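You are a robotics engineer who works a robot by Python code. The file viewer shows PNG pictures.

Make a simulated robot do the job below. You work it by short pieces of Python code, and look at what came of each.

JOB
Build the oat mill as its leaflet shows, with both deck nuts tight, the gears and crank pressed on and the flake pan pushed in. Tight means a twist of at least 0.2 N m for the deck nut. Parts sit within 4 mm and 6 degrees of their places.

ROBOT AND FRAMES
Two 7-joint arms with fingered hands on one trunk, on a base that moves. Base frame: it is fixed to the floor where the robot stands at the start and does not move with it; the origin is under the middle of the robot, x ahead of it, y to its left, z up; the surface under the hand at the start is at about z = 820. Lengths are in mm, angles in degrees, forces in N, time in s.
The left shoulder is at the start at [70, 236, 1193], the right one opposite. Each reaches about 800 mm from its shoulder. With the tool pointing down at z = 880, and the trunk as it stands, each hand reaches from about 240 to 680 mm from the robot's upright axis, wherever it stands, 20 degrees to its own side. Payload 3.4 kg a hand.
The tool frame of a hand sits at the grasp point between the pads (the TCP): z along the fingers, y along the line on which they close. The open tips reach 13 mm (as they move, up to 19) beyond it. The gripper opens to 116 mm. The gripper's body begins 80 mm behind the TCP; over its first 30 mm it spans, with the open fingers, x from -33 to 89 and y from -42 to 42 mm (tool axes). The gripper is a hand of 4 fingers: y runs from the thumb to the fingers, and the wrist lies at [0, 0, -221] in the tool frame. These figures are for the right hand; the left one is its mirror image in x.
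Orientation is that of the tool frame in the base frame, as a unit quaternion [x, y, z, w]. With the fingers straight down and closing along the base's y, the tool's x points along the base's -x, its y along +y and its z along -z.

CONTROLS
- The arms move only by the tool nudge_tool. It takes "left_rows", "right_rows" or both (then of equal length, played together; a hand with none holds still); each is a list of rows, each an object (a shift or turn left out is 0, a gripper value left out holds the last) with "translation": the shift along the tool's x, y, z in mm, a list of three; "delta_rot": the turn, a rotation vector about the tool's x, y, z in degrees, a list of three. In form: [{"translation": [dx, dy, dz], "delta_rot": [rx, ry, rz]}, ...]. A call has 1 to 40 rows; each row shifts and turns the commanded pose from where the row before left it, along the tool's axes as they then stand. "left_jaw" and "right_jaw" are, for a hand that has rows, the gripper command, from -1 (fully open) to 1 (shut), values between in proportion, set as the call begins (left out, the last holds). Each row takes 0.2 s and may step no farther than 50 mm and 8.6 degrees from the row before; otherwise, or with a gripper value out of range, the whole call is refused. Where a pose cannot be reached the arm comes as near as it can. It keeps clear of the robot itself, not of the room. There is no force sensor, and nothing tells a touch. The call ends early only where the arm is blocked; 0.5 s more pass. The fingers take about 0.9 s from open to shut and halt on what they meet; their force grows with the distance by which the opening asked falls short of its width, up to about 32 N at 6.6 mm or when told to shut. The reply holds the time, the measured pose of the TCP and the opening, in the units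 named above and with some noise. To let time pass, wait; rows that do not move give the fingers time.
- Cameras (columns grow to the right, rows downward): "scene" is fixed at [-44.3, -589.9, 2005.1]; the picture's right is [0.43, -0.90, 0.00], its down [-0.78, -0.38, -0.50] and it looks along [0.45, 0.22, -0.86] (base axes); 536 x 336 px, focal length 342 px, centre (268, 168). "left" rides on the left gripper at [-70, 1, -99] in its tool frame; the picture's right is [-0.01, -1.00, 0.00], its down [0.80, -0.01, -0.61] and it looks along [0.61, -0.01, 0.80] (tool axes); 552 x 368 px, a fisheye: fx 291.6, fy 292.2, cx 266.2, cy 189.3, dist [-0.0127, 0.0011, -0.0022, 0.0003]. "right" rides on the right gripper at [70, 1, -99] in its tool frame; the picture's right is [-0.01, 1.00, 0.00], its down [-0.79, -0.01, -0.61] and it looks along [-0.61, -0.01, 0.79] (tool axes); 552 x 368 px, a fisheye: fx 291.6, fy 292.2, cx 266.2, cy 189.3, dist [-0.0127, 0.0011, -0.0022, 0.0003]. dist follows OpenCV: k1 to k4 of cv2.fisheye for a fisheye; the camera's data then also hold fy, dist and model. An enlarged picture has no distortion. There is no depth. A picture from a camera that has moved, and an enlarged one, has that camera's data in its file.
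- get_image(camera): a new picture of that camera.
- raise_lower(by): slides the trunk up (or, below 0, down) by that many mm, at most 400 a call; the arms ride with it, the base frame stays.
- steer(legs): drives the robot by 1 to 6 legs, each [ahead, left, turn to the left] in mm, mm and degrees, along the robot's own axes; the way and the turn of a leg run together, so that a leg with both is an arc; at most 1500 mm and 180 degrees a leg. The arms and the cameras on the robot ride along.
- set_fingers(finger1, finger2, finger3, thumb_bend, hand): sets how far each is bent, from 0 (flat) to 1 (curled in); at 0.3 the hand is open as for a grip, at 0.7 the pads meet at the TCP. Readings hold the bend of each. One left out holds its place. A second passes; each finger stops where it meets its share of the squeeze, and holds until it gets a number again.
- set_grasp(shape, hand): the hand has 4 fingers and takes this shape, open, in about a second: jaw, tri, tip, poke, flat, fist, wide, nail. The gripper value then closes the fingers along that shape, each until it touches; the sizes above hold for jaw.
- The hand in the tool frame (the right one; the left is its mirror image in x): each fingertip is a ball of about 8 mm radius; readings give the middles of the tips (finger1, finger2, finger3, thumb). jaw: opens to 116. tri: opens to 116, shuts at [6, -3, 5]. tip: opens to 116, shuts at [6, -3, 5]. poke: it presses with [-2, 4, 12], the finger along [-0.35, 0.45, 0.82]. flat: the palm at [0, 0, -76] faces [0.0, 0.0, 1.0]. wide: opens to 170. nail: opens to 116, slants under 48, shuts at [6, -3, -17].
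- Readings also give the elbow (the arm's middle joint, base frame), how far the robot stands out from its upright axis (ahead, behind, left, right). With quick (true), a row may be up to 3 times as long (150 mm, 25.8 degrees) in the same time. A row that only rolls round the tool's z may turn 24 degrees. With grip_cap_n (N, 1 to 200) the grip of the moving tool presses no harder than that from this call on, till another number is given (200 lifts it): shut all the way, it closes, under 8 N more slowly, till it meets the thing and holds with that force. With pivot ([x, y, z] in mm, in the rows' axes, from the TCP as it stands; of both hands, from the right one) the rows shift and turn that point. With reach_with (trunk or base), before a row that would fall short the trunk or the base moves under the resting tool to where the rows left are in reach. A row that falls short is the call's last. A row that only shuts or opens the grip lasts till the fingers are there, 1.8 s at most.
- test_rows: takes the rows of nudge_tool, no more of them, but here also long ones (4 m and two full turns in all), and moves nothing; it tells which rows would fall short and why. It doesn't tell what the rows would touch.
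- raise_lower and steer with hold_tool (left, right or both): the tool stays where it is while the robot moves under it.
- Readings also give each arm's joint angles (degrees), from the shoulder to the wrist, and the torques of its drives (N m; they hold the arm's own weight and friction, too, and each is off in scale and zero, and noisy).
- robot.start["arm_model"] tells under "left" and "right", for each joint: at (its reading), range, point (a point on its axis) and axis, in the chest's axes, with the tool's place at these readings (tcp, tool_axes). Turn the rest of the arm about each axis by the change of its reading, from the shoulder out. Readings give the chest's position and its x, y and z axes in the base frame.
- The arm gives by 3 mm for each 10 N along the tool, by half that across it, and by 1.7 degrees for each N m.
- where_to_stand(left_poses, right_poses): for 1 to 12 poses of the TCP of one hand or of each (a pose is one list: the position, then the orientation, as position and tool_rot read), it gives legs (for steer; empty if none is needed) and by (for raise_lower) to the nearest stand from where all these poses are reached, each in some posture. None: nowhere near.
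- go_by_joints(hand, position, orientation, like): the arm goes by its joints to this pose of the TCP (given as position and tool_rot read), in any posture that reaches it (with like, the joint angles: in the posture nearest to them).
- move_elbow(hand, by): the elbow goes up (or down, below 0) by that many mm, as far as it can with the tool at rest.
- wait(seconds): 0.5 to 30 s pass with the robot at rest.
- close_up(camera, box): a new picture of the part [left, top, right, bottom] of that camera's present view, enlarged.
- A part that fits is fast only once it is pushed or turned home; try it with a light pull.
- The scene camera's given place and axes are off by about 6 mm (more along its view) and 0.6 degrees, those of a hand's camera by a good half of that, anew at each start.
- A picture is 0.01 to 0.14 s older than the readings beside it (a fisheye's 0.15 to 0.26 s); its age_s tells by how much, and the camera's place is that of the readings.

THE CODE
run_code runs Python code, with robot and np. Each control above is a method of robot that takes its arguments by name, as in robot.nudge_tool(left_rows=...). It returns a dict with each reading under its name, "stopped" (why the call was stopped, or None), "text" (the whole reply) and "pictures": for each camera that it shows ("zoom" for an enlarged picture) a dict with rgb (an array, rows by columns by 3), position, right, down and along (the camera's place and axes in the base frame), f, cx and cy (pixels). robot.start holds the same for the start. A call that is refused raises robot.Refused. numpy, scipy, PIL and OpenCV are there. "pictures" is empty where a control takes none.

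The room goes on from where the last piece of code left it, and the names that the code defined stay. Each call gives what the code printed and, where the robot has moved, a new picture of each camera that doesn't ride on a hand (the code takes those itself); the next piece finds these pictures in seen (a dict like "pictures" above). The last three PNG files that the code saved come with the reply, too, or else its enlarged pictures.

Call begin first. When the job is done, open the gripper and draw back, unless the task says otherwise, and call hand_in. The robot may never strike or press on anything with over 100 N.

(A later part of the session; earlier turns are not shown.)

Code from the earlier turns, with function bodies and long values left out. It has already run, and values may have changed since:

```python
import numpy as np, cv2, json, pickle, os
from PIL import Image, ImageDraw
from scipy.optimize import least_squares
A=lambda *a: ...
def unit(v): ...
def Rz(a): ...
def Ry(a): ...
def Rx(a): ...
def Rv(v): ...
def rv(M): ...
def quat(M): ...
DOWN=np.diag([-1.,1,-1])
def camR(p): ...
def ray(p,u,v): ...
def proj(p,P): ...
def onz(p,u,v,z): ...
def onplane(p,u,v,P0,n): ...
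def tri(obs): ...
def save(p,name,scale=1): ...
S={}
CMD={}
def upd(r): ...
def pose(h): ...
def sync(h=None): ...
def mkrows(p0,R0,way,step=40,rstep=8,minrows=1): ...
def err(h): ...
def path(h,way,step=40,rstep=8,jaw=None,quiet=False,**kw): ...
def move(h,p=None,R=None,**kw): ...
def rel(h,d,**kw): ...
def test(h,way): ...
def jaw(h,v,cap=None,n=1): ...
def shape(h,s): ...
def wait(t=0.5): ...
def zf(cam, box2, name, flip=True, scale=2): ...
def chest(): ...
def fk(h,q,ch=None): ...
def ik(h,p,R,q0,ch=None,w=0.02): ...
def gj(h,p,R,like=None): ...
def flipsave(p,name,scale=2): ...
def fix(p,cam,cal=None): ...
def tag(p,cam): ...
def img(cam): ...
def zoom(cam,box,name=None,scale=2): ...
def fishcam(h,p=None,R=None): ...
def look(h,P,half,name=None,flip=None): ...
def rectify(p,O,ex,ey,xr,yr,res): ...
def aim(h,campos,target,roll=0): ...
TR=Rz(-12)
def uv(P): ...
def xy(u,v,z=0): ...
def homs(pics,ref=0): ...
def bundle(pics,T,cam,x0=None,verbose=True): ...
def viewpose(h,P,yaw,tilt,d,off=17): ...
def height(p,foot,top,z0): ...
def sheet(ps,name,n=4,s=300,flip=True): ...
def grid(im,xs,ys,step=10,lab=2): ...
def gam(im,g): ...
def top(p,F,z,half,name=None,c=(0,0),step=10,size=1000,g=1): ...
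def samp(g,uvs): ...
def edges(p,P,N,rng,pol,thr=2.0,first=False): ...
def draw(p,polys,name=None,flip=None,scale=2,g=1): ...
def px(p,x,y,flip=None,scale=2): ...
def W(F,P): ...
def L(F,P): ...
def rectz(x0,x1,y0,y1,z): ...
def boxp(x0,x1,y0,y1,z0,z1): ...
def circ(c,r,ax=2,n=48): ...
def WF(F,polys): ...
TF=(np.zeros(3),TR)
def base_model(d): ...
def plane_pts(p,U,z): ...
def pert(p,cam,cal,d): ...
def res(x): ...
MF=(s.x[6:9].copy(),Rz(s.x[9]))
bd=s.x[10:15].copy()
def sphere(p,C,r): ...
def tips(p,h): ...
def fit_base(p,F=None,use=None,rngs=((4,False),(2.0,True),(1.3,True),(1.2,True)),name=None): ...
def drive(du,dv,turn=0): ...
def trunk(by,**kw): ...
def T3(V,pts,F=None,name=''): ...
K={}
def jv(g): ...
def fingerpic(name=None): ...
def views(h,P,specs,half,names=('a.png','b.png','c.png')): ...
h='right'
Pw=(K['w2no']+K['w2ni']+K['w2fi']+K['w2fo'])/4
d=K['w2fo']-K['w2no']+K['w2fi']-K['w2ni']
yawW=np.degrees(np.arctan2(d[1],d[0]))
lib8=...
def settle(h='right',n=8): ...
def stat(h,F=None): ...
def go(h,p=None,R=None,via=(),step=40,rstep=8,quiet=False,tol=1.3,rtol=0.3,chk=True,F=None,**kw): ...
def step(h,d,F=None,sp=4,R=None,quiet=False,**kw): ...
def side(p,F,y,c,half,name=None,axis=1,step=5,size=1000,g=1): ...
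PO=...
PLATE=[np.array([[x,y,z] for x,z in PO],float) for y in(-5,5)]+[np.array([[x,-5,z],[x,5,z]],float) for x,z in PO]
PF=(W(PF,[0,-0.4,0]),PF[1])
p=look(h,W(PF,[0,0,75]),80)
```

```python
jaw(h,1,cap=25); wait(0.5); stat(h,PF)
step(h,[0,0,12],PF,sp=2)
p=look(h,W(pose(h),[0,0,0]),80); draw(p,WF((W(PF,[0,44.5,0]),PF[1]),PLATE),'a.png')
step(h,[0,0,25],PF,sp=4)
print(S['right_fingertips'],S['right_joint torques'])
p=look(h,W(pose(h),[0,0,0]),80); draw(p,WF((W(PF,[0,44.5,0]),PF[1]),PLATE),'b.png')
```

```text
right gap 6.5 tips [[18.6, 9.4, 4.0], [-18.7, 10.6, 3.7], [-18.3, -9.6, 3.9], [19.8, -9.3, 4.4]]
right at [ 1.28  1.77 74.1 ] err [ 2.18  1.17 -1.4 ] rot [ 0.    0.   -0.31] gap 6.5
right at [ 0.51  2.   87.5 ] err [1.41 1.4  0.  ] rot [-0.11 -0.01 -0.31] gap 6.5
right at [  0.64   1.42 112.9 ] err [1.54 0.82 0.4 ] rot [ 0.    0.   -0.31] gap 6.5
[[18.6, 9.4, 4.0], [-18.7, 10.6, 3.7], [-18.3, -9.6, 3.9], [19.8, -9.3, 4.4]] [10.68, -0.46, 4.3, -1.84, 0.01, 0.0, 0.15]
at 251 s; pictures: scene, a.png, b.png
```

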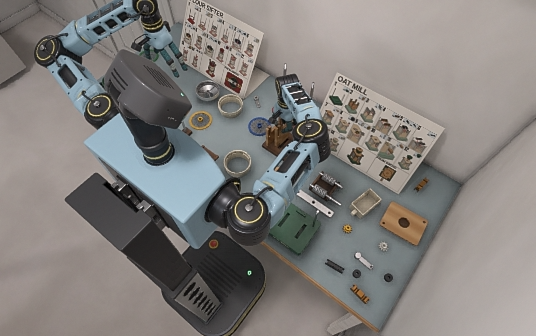

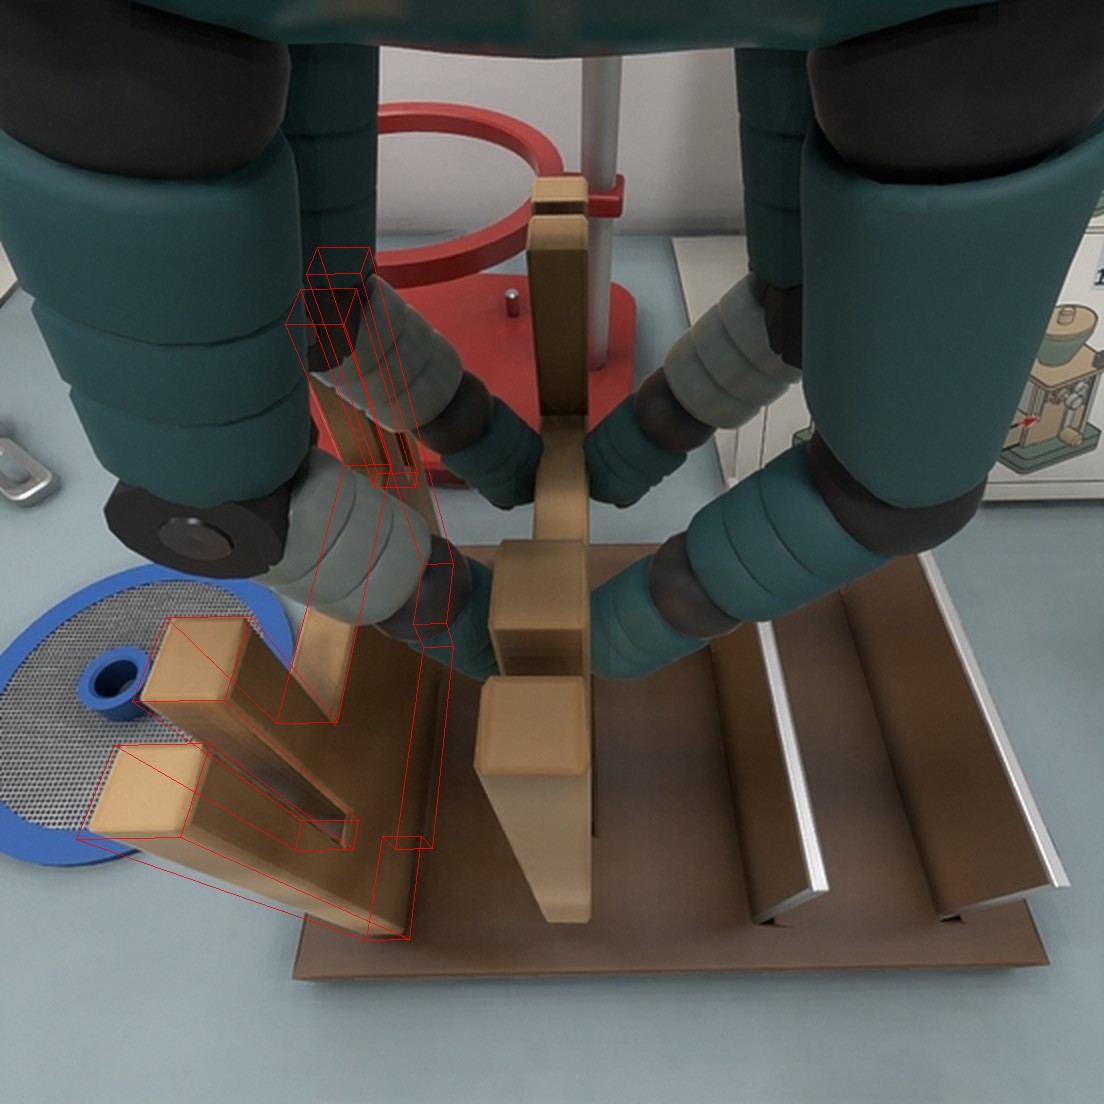

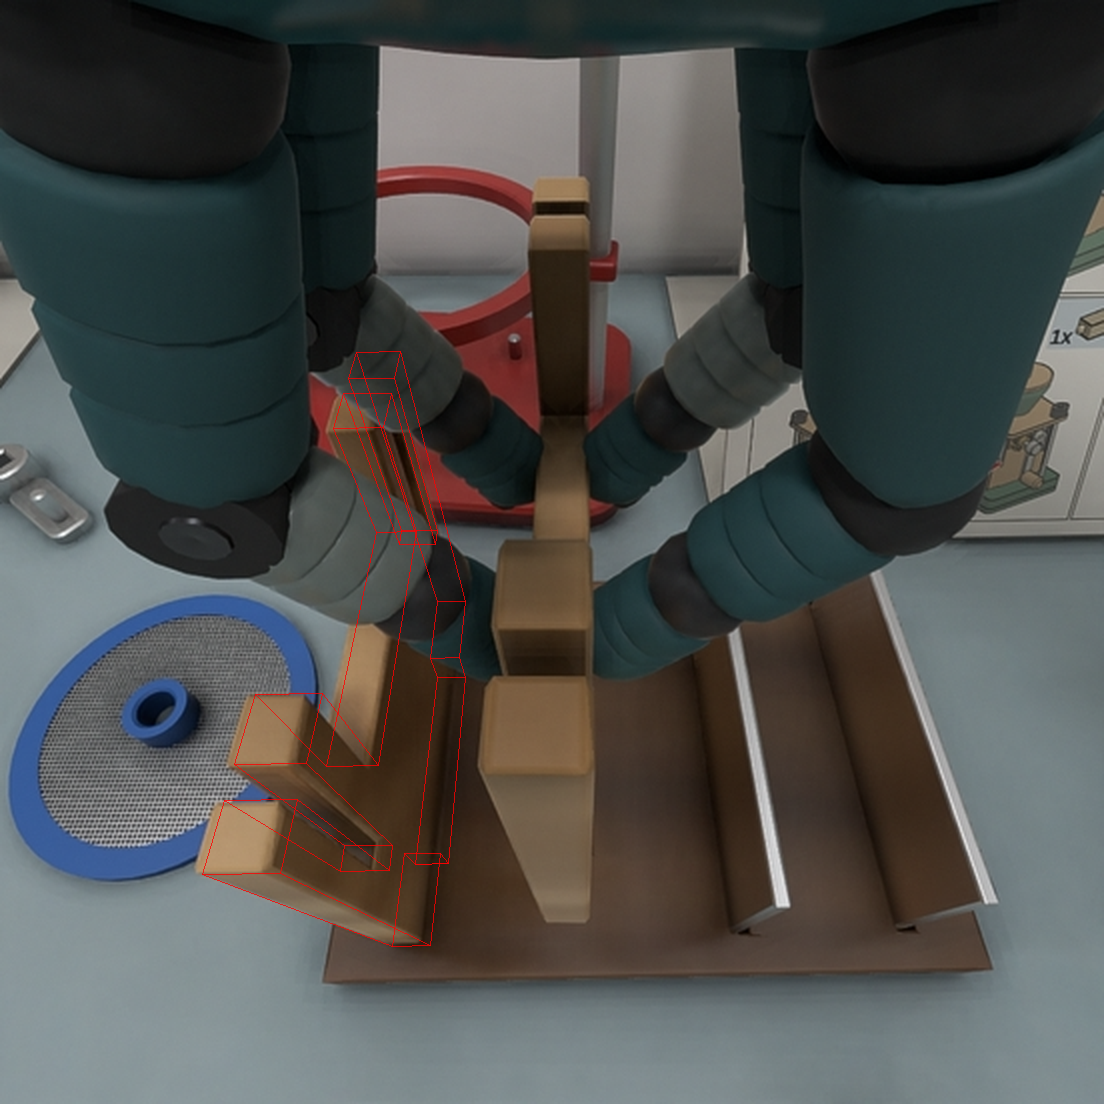

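```python
lib9 = r'''
from scipy.ndimage import gaussian_filter1d as _gf
def segs(lst,ds=3):
    P=[];T=[]
    for a,b in lst:
        a=np.array(a,float); b=np.array(b,float); n=max(2,int(np.linalg.norm(b-a)/ds)+1)
        for t in (np.arange(n)+0.5)/n: P.append(a+(b-a)*t); T.append(unit(b-a))
    return np.array(P),np.array(T)
def arc(c,r,ax=2,a0=0,a1=360,n=24):
    t=np.radians(a0+(a1-a0)*(np.arange(n)+.5)/n); P=np.zeros((n,3)); T=np.zeros((n,3))
    P[:,(ax+1)%3]=r*np.cos(t); P[:,(ax+2)%3]=r*np.sin(t); T[:,(ax+1)%3]=-np.sin(t); T[:,(ax+2)%3]=np.cos(t)
    return P+np.array(c,float),T
def cat(*ms): return np.vstack([m[0] for m in ms]),np.vstack([m[1] for m in ms])
def mod(F,x): return (F[0]+F[1]@x[:3],F[1]@Rv(x[3:6]))
def comp(Fa,Fb): return (Fa[0]+Fa[1]@Fb[0],Fa[1]@Fb[1])
def inv(F): return (-F[1].T@F[0],F[1].T)
def relF(Fa,Fb): return comp(inv(Fa),Fb)
def show(F): return '%s %s'%(F[0],rv(F[1]))
def fitF(views,F,sig=(3,3,3,3,3,3),rngs=(2.5,1.2,0.8,0.6),name=None,thr=2.5,g=1,x0=None,wire=None):
    """views: list of (picture,(P,T)); edge fit of a rigid model; search ranges in mm"""
    x=np.zeros(6) if x0 is None else np.array(x0,float); sig=np.array(sig,float)
    for rng in rngs:
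        G=mod(F,x); obs=[]
        for p,(P,T) in views:
            Pw=W(G,P); U=proj(p,Pw); Tn=proj(p,Pw+0.1*T@G[1].T)-U; Tn/=np.linalg.norm(Tn,axis=1)[:,None]+1e-12; N=np.c_[-Tn[:,1],Tn[:,0]]
            k=p['f']/((Pw-p['position'])@p['along']); s=np.linspace(-1,1,41)
            Q=U[:,None,:]+N[:,None,:]*(s[None,:,None]*(rng*k+1.5)[:,None,None]); im=p['rgb'].astype(np.float32)
            V=sum(samp(im,Q+Tn[:,None,:]*t) for t in(-2,-1,0,1,2))/5
            st=(rng*k+1.5)/20; D=np.linalg.norm(_gf(V,1.5,axis=1,order=1,mode='nearest'),axis=2)/1.73/st[:,None]
            D=np.nan_to_num(D); Dw=D*np.exp(-0.5*s**2)[None]; j=Dw.argmax(1); i=np.arange(len(P))
            for _ in range(3):
                j=np.clip(j,1,39); j=j+np.where(D[i,j+1]>D[i,j],1,np.where(D[i,j-1]>D[i,j],-1,0))
            ok=(j>0)&(j<40)&(D[i,np.clip(j,0,40)]>thr); j=np.clip(j,1,39)
            den=D[i,j-1]-2*D[i,j]+D[i,j+1]; f=np.where(den<0,0.5*(D[i,j-1]-D[i,j+1])/np.minimum(den,-1e-9),0).clip(-1,1)
            E=U+N*((j+f-20)*st)[:,None]; obs.append((p,P[ok],E[ok],N[ok],k[ok]))
        def res(x):
            G=mod(F,x); return np.concatenate([((proj(p,W(G,P))-E)*N).sum(1)/k/0.25 for p,P,E,N,k in obs])
        def full(x):
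            r=res(x); return np.r_[np.sign(r)*np.sqrt(np.log1p(r*r)),x/sig]
        so=least_squares(full,x); x=so.x
    r=res(x)*0.25; G=mod(F,x); sd=np.sqrt(np.diag(np.linalg.inv(so.jac.T@so.jac)))
    print('fit',x,'sd',sd,'inl',(abs(r)<0.4).sum(),'/',sum(len(v[1][0]) for v in views))
    if name:
        p,P,E,N,k=obs[0]; r0=r[:len(P)]
        im=Image.fromarray(draw(p,WF(G,wire) if wire else [],g=g)); d=ImageDraw.Draw(im); H,Wd=p['rgb'].shape[:2]
        for e,rr in zip(E,r0):
            e=(A(Wd,H)-e if p['cam']!='scene' else e)*2-0.5; d.ellipse([e[0]-1.5,e[1]-1.5,e[0]+1.5,e[1]+1.5],fill=(0,255,0) if abs(rr)<0.4 else (255,0,255))
        im.save(name)
    return G
def pnp(pts,F,sig=(5,5,5,5,5,5)):
    """pts: list of (local point,(p,u,v))"""
    def res(x):
        G=mod(F,x); o=[]
        for P,(p,u,v) in pts:
            Pw=W(G,P); o+=list((proj(p,Pw)-A(u,v))*((Pw-p['position'])@p['along'])/p['f']/0.3)
        return np.r_[o,x/np.array(sig,float)]
    s=least_squares(res,np.zeros(6)); print('pnp',s.x,'res',(s.fun[:-6]*0.3).round(2)); return mod(F,s.x)
def place(h,HF,G):
    """tool pose that puts the part held at HF (in the tool) to G"""
    return comp(G,inv(HF))
'''
open('lib9.py','w').write(lib9); exec(lib9)
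step(h,[0,0,110],PF,sp=15)
go(h,xy(600,-270,1080),TR@DOWN,step=25)
p=look(h,W(pose(h),[10,0,0]),70)
HF0=relF((W(PF,[1.3,1.0,74.3]),PF[1]@DOWN),PF)
c=0.8
PM=segs([((-52+c,s*5,2),(-52+c,s*5,108)) for s in(-1,1)]+[((-52,-3.5,c),(-52,3.5,c))]*3+[((x0,s*5,112-c),(x1,s*5,112-c)) for s in(-1,1) for x0,x1 in((-50,-44),(-37,-30),(30,37),(44,50))]*2+[((x,-3.5,112),(x,3.5,112)) for x in(-43.3,-28.3,38,51.4)]*2+[((28+c,s*5,80),(28+c,s*5,108)) for s in(-1,1)]+[((28,-3.5,76),(28,3.5,76))]*2)
G=fitF([(p,PM)],comp(p['tool'],HF0),name='a.png',wire=PLATE)
HF=relF(p['tool'],G); print(show(relF(HF0,HF)))
```

```text
right at [  1.58   3.17 223.2 ] err [2.48 2.57 0.7 ] rot [ 0.    0.   -0.31] gap 6.4
right at [ 600.81 -269.27 1079.1 ] err [ 0.81  0.73 -0.9 ] rot [-0.1   0.13 -0.06] gap 6.2 q [ 108   40 -108  117  100  -79  -17] elb [ 485. -547. 1359.]
fit [ 2.04 -1.25  0.21 -0.88 -0.06 -0.64] sd [0.08 0.07 0.08 0.04 0.05 0.04] inl 175 / 179
[ 2.04 -1.25  0.21] [-0.88 -0.06 -0.64]
at 257 s; pictures: scene, a.png
```

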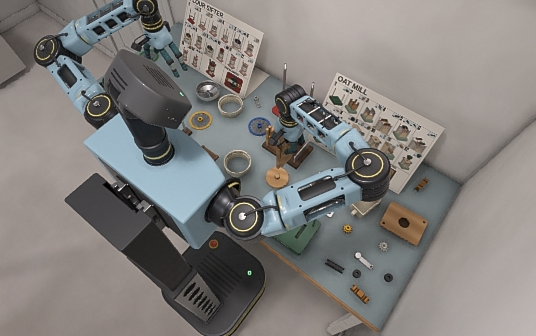

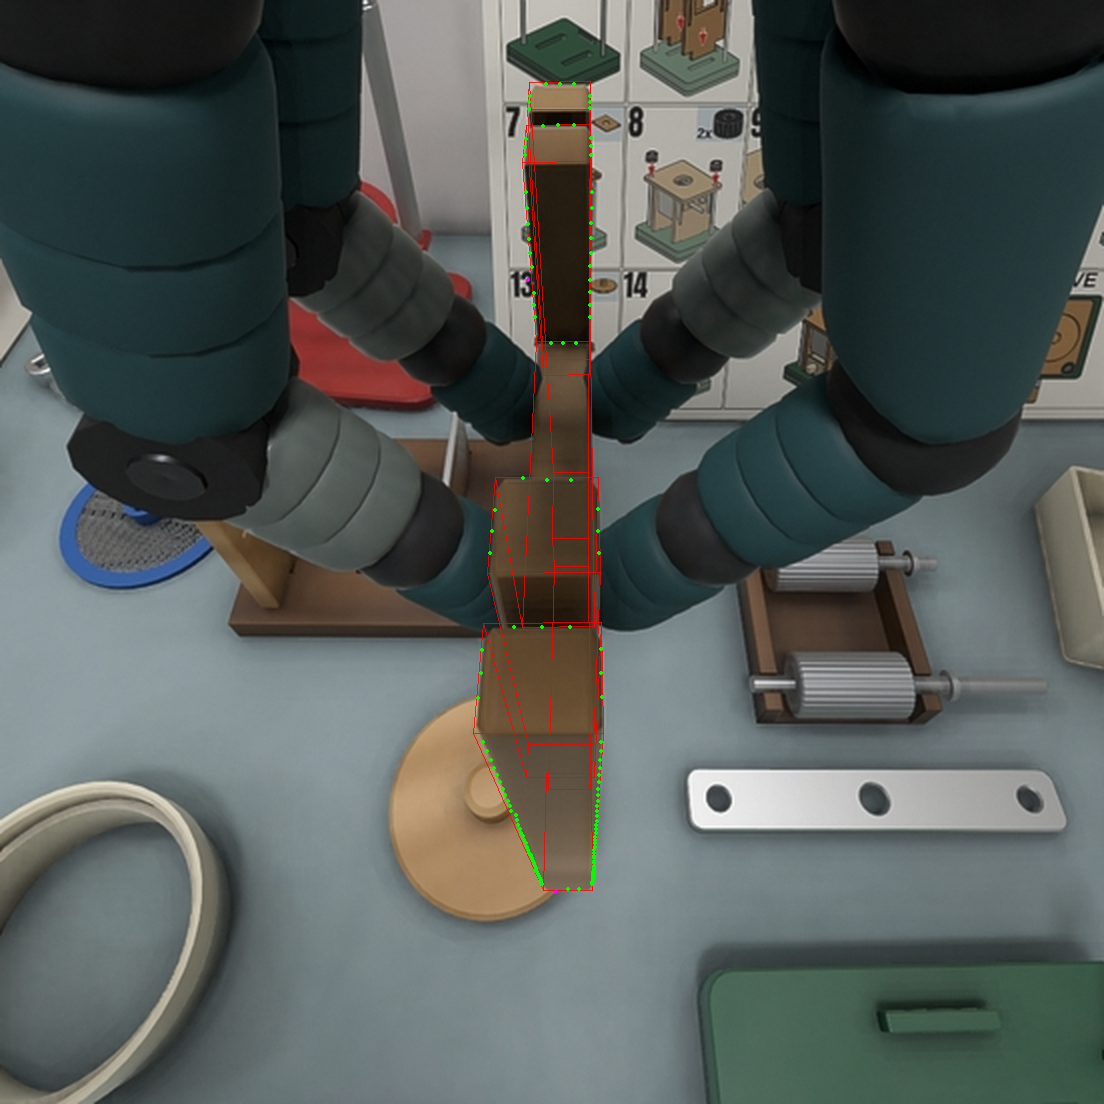

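```python
drive(-100,0)
def tgt(x,y,z,R=np.eye(3)): return comp(MF,(A(x,y,z),R))
pp,R=place(h,HF,tgt(0,36,160))
go(h,pp,R,step=25,F=MF)
pp,R=place(h,HF,tgt(0,36,35))
go(h,pp,R,step=15,F=MF)
p=look(h,W(MF,[0,10,20]),120)
MFv=fit_base(p,use=lambda P:~((abs(P[:,1]-36)<8)),name='b.png')
p2=look(h,W(pose(h),[10,0,0]),70)
G=fitF([(p2,PM)],comp(p2['tool'],HF),sig=(1,1,1,1,1,1),rngs=(1.2,0.8,0.6),name='a.png',wire=PLATE); HF=relF(p2['tool'],G)
print('plate in mill',show(relF(MFv,G)))
```

```text
robot uv [  96.88 -152.29] -12.1 stands out [446.0, 263.0, 573.0, 460.0] right [ 501.03 -268.29 1079.9 ] left [ 459.86  202.43 1200.9 ]
right at [ -1.13  37.16 233.01] err [-0.45  0.06 -1.1 ] rot [-0.1  -0.19 -0.05] gap 6.2 q [ 110   64 -109  130   96  -83  -28] elb [ 305. -625. 1331.]
right at [ -2.05  37.69 108.81] err [-1.37  0.58 -0.3 ] rot [-0.1  -0.19 -0.05] gap 5.0 q [  95   59 -120  125   78  -67  -24] elb [ 329. -610. 1298.]
base fit: shift [ 1.93 -0.61] yaw -11.7 n 47 / 58 sd 0.19
fit [ 2.29  1.62 -0.41  1.02 -0.86  0.14] sd [0.07 0.08 0.08 0.05 0.05 0.04] inl 174 / 179
plate in mill [-0.79 38.73 34.3 ] [ 0.96 -1.07  0.17]
at 268 s; pictures: scene, b.png, a.png
```

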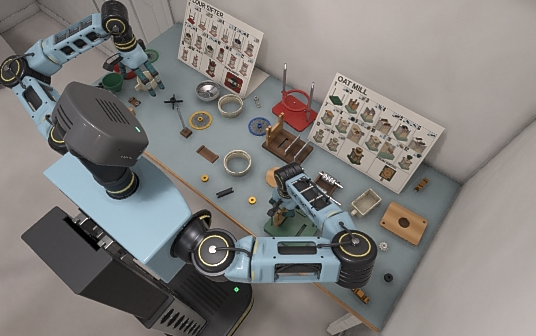

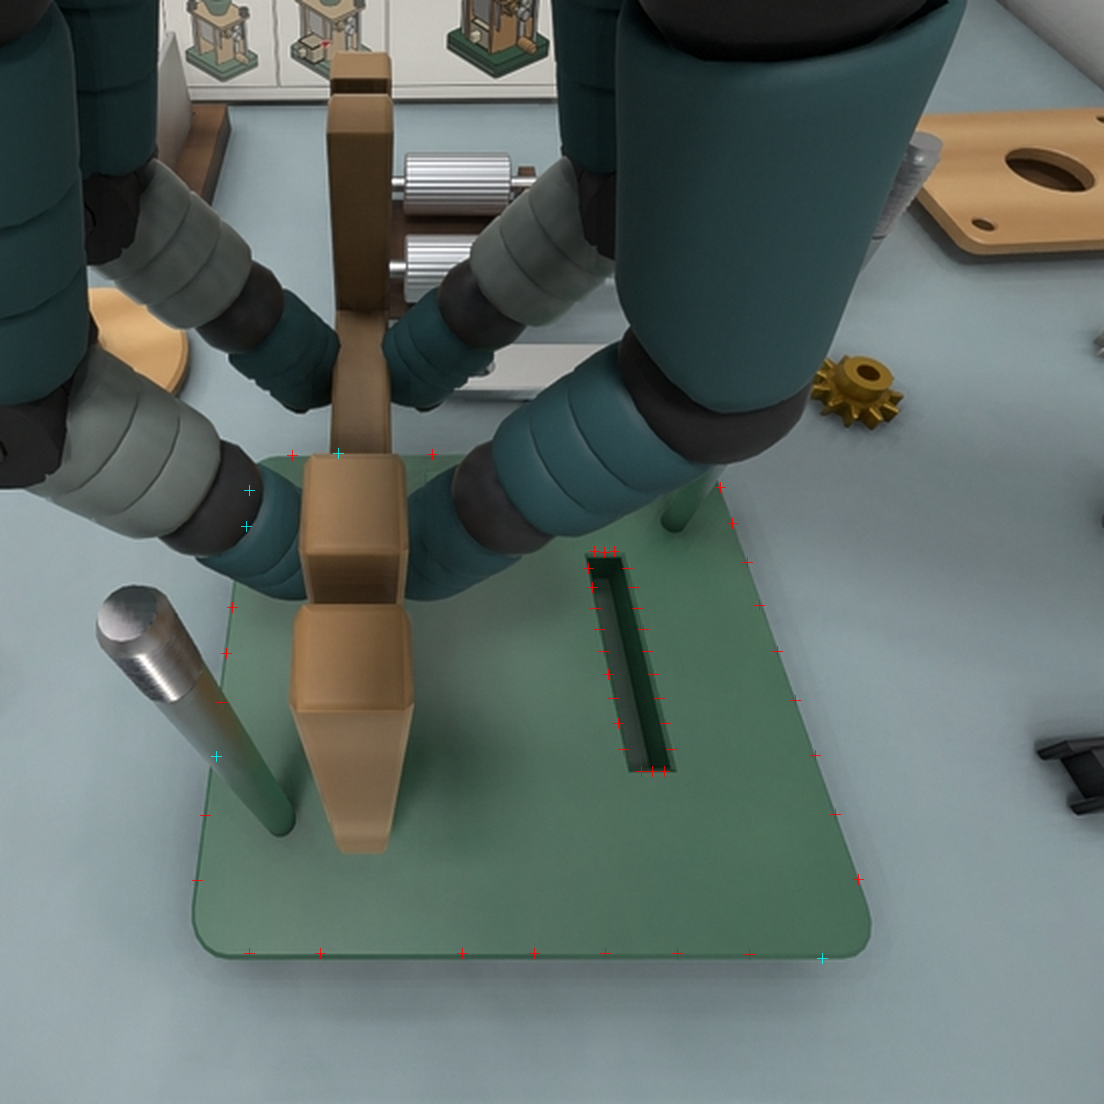

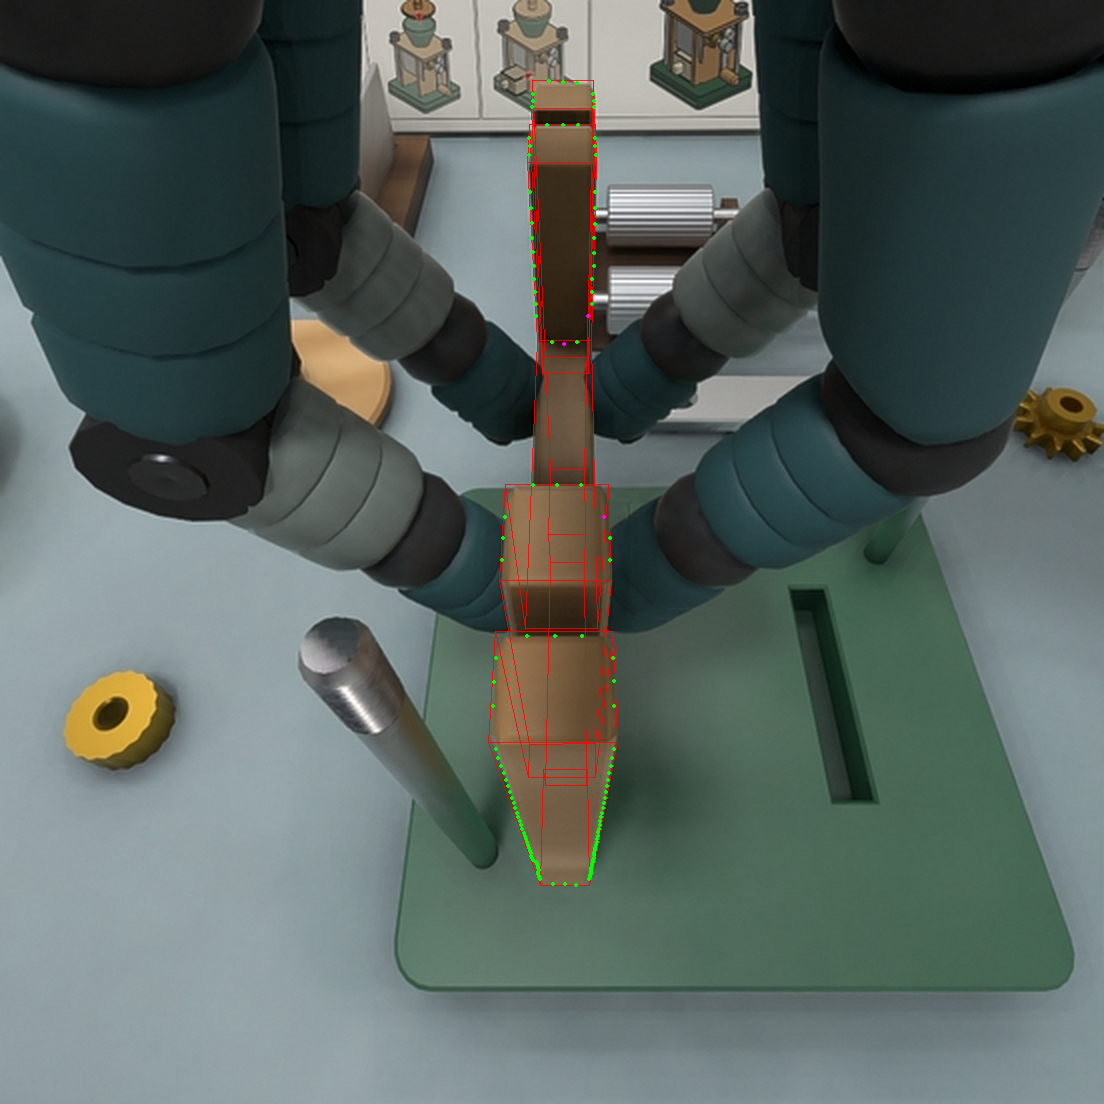

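```python
lib10 = r'''
def fit_base(p,F=None,use=None,rngs=((3,False),(1.8,True),(1.2,True),(1.1,True)),name=None,quiet=False):
    F=MF if F is None else F; x=A(F[0][0],F[0][1],rv(F[1])[2],F[0][2]); P,N=base_model(bd); z0=850.2
    if use is not None: k=use(P); P,N=P[k],N[k]
    mk=lambda x:(A(x[0],x[1],x[3]),Rz(x[2])); xi=x.copy()
    for rng,first in rngs:
        G=mk(x)
        U,off=edges(p,W(G,P),N@G[1].T,rng,0,thr=3,first=first); ok=~np.isnan(off)
        f=lambda x:np.r_[((L(mk(x),plane_pts(p,U[ok],x[3]))-P[ok])*N[ok]).sum(1),(x[3]-z0)*0.25,(x[:3]-xi[:3])*0.03]
        x=least_squares(f,x,loss='cauchy',f_scale=0.3 if first else 1).x
    r=f(x)[:-4]; G=mk(x); Q=plane_pts(p,U[ok],x[3])
    if not quiet: print('base fit: shift',L(F,G[0]),'yaw',round(x[2],2),'n',(abs(r)<0.5).sum(),'/',len(P),'sd',r[abs(r)<0.5].std().round(2))
    if name: draw(p,([q for q in Q[abs(r)<0.5]],[q for q in Q[abs(r)>=0.5]]),name)
    return G
def correct(h,G,Gt,sp=5,**kw):
    """move the hand so that a part now seen at G goes to Gt (both seen from the same reading)"""
    pm,Rm=pose(h); dR=Gt[1]@G[1].T; pn=Gt[0]+dR@(pm-G[0]); pc,Rc=CMD[h]
    path(h,[(pc+pn-pm,dR@Rc)],step=sp,quiet=True,**kw); settle(h)
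'''
open('lib10.py','w').write(lib10); exec(lib10)
def meas_plate(y,nm='a.png'):
    global HF,G,MFv
    p=look(h,W(MF,[0,y*0.3,20]),120)
    MFv=fit_base(p,use=lambda P:~((abs(P[:,1]-y)<8)))
    p2=look(h,W(pose(h),[10,0,0]),70)
    G=fitF([(p2,PM)],comp(p2['tool'],HF),sig=(2,2,2,2,2,2),rngs=(2,1.2,0.8,0.6),name=nm,wire=PLATE); HF=relF(p2['tool'],G)
    print('plate in mill',show(relF(MFv,G)),'tab',L(MFv,W(G,[0,0,-16])),'gap',S['right_finger_gap'])
meas_plate(36)
correct(h,G,comp(MFv,(A(0,36,21),np.eye(3))))
meas_plate(36)
```

```text
base fit: shift [ 1.88 -0.58  0.25] yaw -11.69 n 47 / 58 sd 0.14
fit [ 0.01  0.04 -0.01  0.02 -0.01  0.01] sd [0.07 0.08 0.08 0.05 0.05 0.04] inl 178 / 179
plate in mill [-0.72 38.74 34.04] [ 0.99 -1.07  0.17] tab [-0.42 39.02 18.05] gap 5.0
base fit: shift [ 0.8   0.36 -0.31] yaw -11.52 n 50 / 58 sd 0.15
fit [-0.5   0.27  0.09 -0.06 -0.17  0.42] sd [0.07 0.08 0.08 0.05 0.05 0.04] inl 168 / 179
plate in mill [-0.8  35.98 21.83] [0.07 0.28 0.09] tab [-0.88 36.    5.83] gap 5.0
at 269 s; pictures: scene, a.png
```

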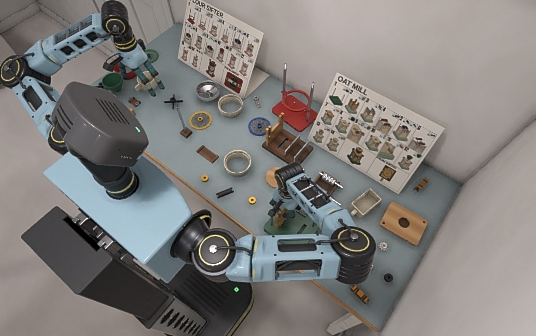

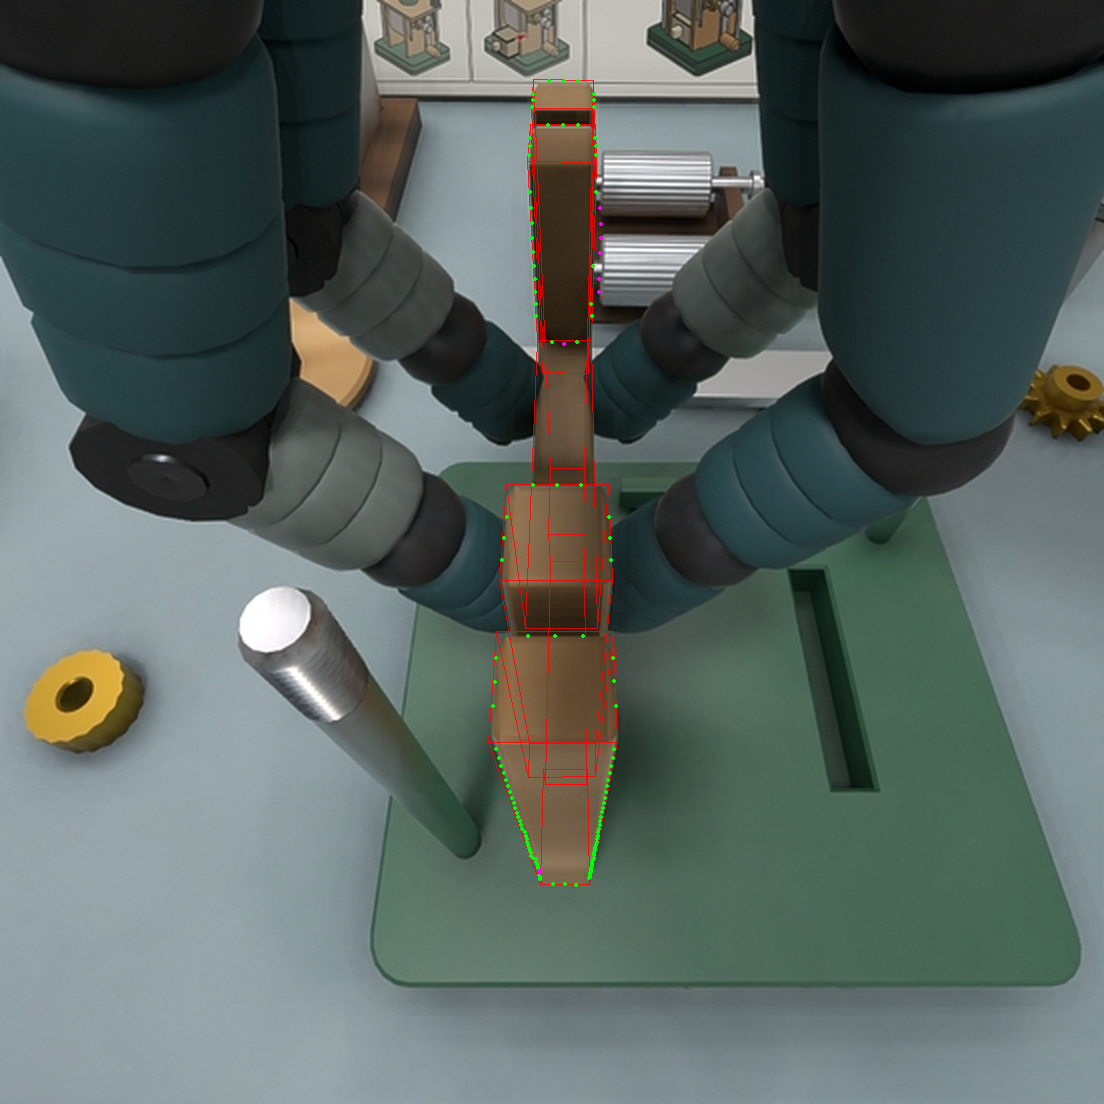

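```python
step(h,[0.6,0,-11],MF,sp=2)
meas_plate(36)
z=L(MFv,G[0])[2]
if z<12.5:
    step(h,[0,0,-z-1],MF,sp=2)
    meas_plate(36)
print(S['right_fingertips'],S['right_joint torques'])
```

```text
right at [ 1.69 35.39 85.81] err [-0.35 -0.26  0.69] rot [ 0.07  0.24 -0.21] gap 5.2
base fit: shift [-0.11  0.18 -0.39] yaw -11.65 n 47 / 58 sd 0.13
fit [-1.73  0.85 -0.13  0.18  0.19 -0.24] sd [0.08 0.08 0.1  0.05 0.06 0.04] inl 159 / 179
plate in mill [ 0.81 35.68 11.59] [ 0.25  0.47 -0.02] tab [ 0.67 35.75 -4.41] gap 5.2
right at [ 0.51 35.66 71.91] err [-1.53  0.01 -0.62] rot [ 0.09  0.13 -0.1 ] gap 5.2
base fit: shift [ 0.14 -0.12 -0.5 ] yaw -11.58 n 41 / 58 sd 0.12
fit [ 0.75 -0.42  0.88 -0.03  0.14 -0.03] sd [0.07 0.09 0.09 0.05 0.06 0.04] inl 157 / 179
plate in mill [ 0.33 35.85 -1.33] [ 0.23  0.49 -0.  ] tab [  0.19  35.91 -17.33] gap 5.2
[[18.6, 9.4, 4.0], [-19.7, 8.7, 3.7], [-18.3, -9.6, 3.9], [18.7, -10.1, 4.5]] [6.61, 0.43, 4.77, 0.56, 0.01, -0.05, 0.17]
at 274 s; pictures: scene, a.png
```

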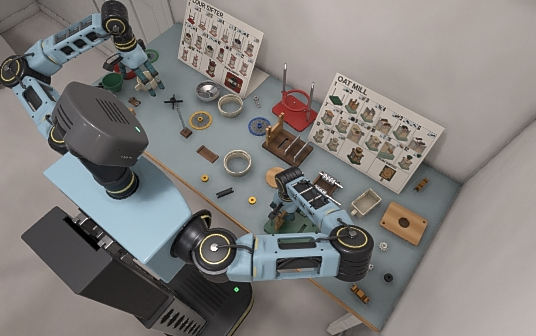

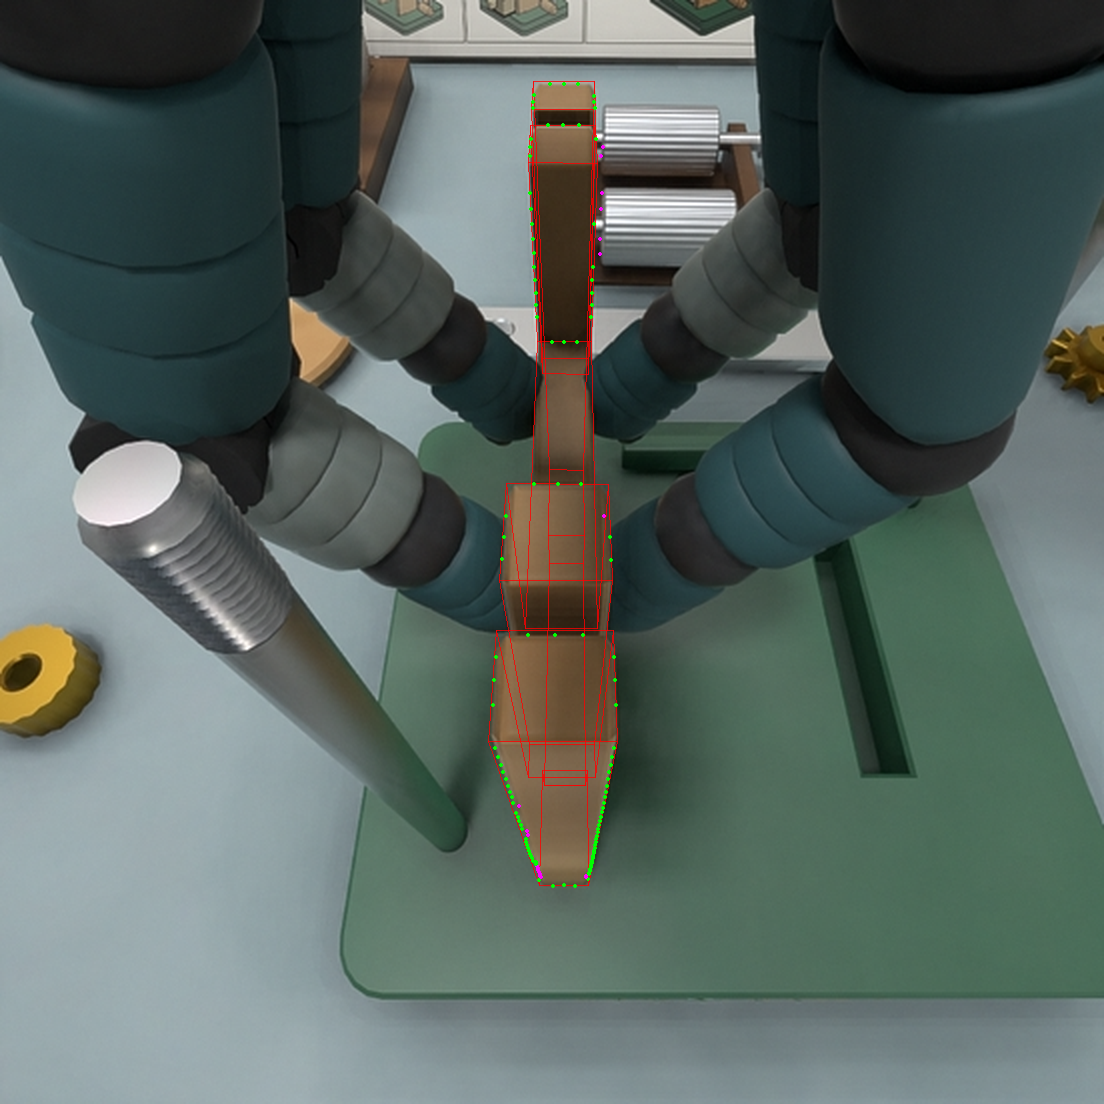

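```python
step(h,[0,0,-2],MF,sp=1); print(S['right_joint torques'])
meas_plate(36,None)
step(h,[0,0,2],MF,sp=1)
jaw(h,jv(20))
step(h,[0,0,45],MF,sp=6)
step(h,[0,0,70],MF,sp=20)
p=look(h,W(MF,[0,10,60]),110); MFv=fit_base(p,use=lambda P:~((abs(P[:,1]-36)<8)))
G=fitF([(p,PM)],comp(MFv,(A(0,36,-1),np.eye(3))),sig=(2,2,2,2,2,2),name='a.png',wire=PLATE); print(show(relF(MFv,G)))
```

```text
right at [ 0.41 36.15 72.01] err [-1.63  0.5   1.48] rot [ 0.1   0.01 -0.1 ] gap 5.3
[6.18, 0.08, 4.22, 0.42, 0.04, 0.02, 0.15]
base fit: shift [ 0.62  0.5  -0.99] yaw -11.48 n 43 / 58 sd 0.13
fit [ 0.57  0.09 -1.45 -0.37 -0.4   0.03] sd [0.07 0.08 0.09 0.05 0.05 0.04] inl 174 / 179
plate in mill [ 0.51 35.82 -2.19] [-0.13 -0.02 -0.08] tab [  0.52  35.79 -18.19] gap 5.3
right at [ 0.28 35.31 73.51] err [-1.76 -0.34  0.98] rot [0.07 0.24 0.01] gap 5.3
right gap 20.2 tips [[19.1, 18.3, 4.8], [-19.0, 17.9, 4.6], [-19.5, -18.1, 4.1], [18.8, -17.5, 5.7]]
right at [  0.98  34.84 116.81] err [-1.05 -0.81 -0.72] rot [0.21 0.02 0.01] gap 20.3
right at [  0.63  35.07 186.61] err [-1.41 -0.58 -0.92] rot [0.21 0.02 0.01] gap 20.3
base fit: shift [0.29 0.41 1.07] yaw -11.65 n 49 / 58 sd 0.11
fit [ 1.88  0.09 -0.1   0.02 -0.74 -0.17] sd [0.08 0.09 0.2  0.05 0.06 0.04] inl 156 / 179
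[ 1.88 36.09 -1.1 ] [ 0.02 -0.74 -0.17]
at 282 s; pictures: scene, a.png
```

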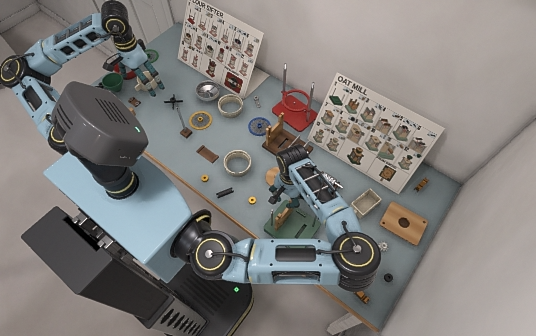

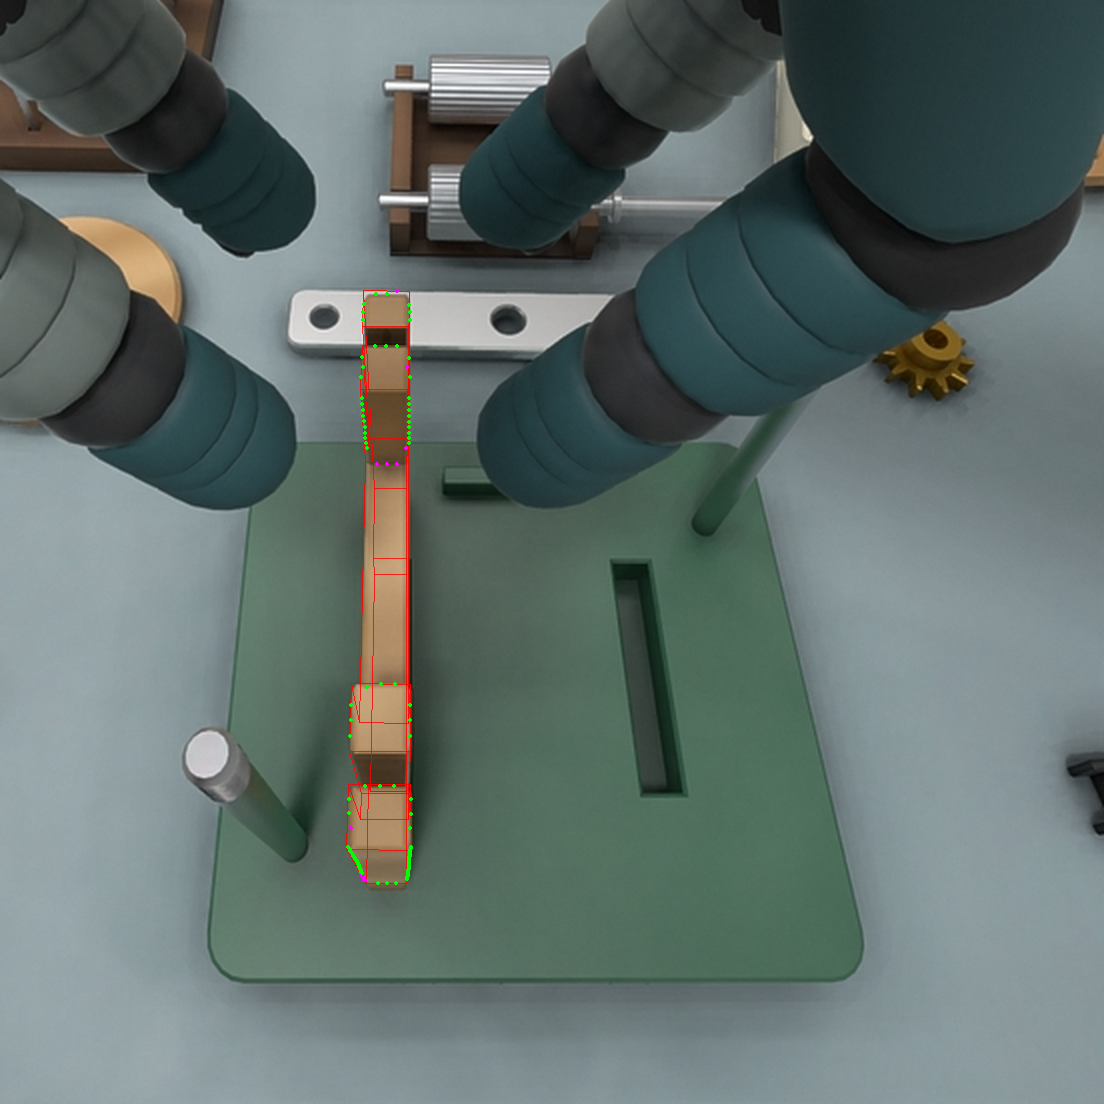

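```python
go(h,xy(520,-300,1080),TR@DOWN,quiet=True)
drive(105,30)
PF1=(W(PF,[0,44.8,0]),PF[1])
go(h,W(PF1,[0,0,135]),PF1[1]@DOWN,via=[(W(PF1,[0,0,200]),None)],step=25,F=PF1)
p=look(h,W(pose(h),[10,0,20]),70)
G=fitF([(p,PM)],PF1,sig=(2,2,1,1,1,1),name='a.png',wire=PLATE); print(show(relF(G,p['tool'])))
```

```text
robot uv [ 204.37 -123.61] -12.4 stands out [469.0, 263.0, 573.0, 478.0] right [ 632.51 -270.71 1080.6 ] left [ 569.51  230.55 1201.4 ]
right at [ -0.81  -0.73 135.4 ] err [-0.81 -0.73  0.4 ] rot [ 0.04  0.34 -0.07] gap 20.3 q [  88    3 -108   61   97  -74  -33] elb [ 555. -350. 1280.]
fit [ 0.18  1.27 -0.62  0.06  0.09  0.17] sd [0.07 0.07 0.14 0.04 0.06 0.04] inl 179 / 179
[ -1.22  -1.85 136.02] [  -0.38 -179.75    0.15]
at 292 s; pictures: scene, a.png
```

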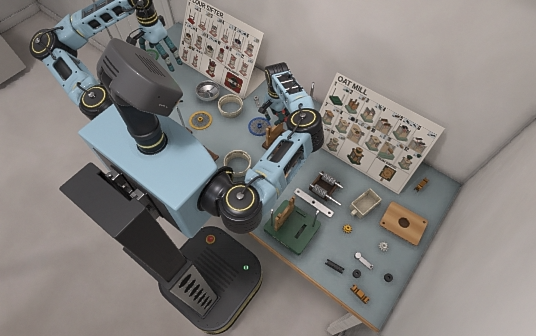

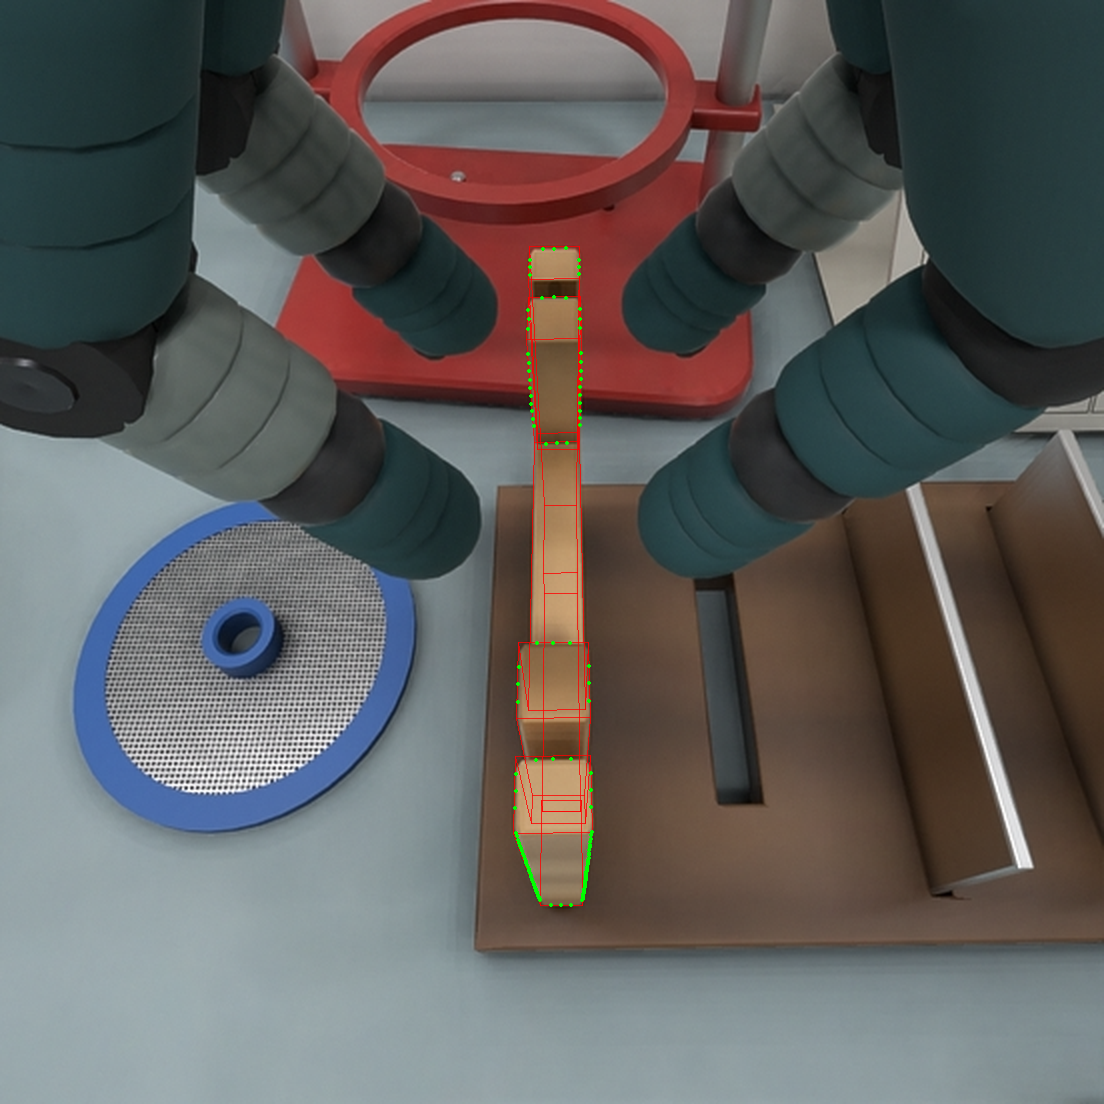

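```python
correct(h,p['tool'],comp(G,(A(0,0,72),DOWN)),sp=6); stat(h,G)
PF1=G
jaw(h,1,cap=25); wait(0.5)
HF=relF(pose(h),PF1)
step(h,[0,0,24],PF1,sp=3)
step(h,[0,0,125],PF1,sp=15)
p=look(h,W(pose(h),[10,0,0]),70)
G=fitF([(p,PM)],comp(p['tool'],HF),name='b.png',wire=PLATE); HF=relF(p['tool'],G)
go(h,xy(620,-300,1080),TR@DOWN,step=25)
drive(-105,-30)
pp,R=place(h,HF,tgt(0,-36,160))
go(h,pp,R,step=25,F=MF)
pp,R=place(h,HF,tgt(0,-36,40))
go(h,pp,R,step=15,F=MF)
meas_plate(-36)
```

```text
right at [ 0.03 -0.22 73.32] err [-0.78 -0.95  1.71] rot [-0.29 -0.12 -0.31] gap 20.3
right gap 6.0 tips [[18.8, 10.4, 4.1], [-19.2, 8.8, 4.3], [-18.9, -10.1, 4.9], [18.8, -9.1, 3.6]]
right at [-0.14 -0.95 96.52] err [-0.96 -1.68  0.92] rot [-0.17 -0.1  -0.31] gap 6.4
right at [ -1.03  -1.38 221.52] err [-1.85 -2.11  0.91] rot [-0.17 -0.1  -0.31] gap 6.2
fit [ 0.16 -0.57 -0.04 -1.    0.09 -1.85] sd [0.07 0.07 0.09 0.05 0.05 0.04] inl 177 / 179
right at [ 620.63 -299.51 1078.9 ] err [ 0.63  0.49 -1.1 ] rot [ 0.11 -0.01 -0.17] gap 6.3 q [ 104   52 -105  119   96  -83  -25] elb [ 462. -561. 1335.]
robot uv [ 100.93 -149.69] -12.3 stands out [459.0, 263.0, 572.0, 502.0] right [ 512.81 -329.48 1079.7 ] left [ 463.68  199.87 1202.2 ]
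right at [  0.88 -37.16 231.81] err [ 1.04 -0.35 -1.14] rot [-0.01 -0.07 -0.08] gap 6.2 q [ 105   80 -104  130   93  -88  -42] elb [ 245. -651. 1307.]
right at [ -0.19 -37.89 112.41] err [-0.03 -1.08 -0.54] rot [-0.01 -0.07 -0.08] gap 6.2 q [  90   75 -113  125   76  -70  -40] elb [ 266. -647. 1289.]
base fit: shift [ 1.31 -0.07  0.81] yaw -11.5 n 27 / 58 sd 0.16
fit [ 2.09  0.16  1.82  0.64 -0.34  0.78] sd [0.07 0.07 0.08 0.04 0.05 0.04] inl 174 / 179
plate in mill [  0.75 -36.85  40.47] [ 0.64 -0.41  0.58] tab [  0.87 -36.67  24.47] gap 6.2
at 318 s; pictures: scene, b.png, a.png
```

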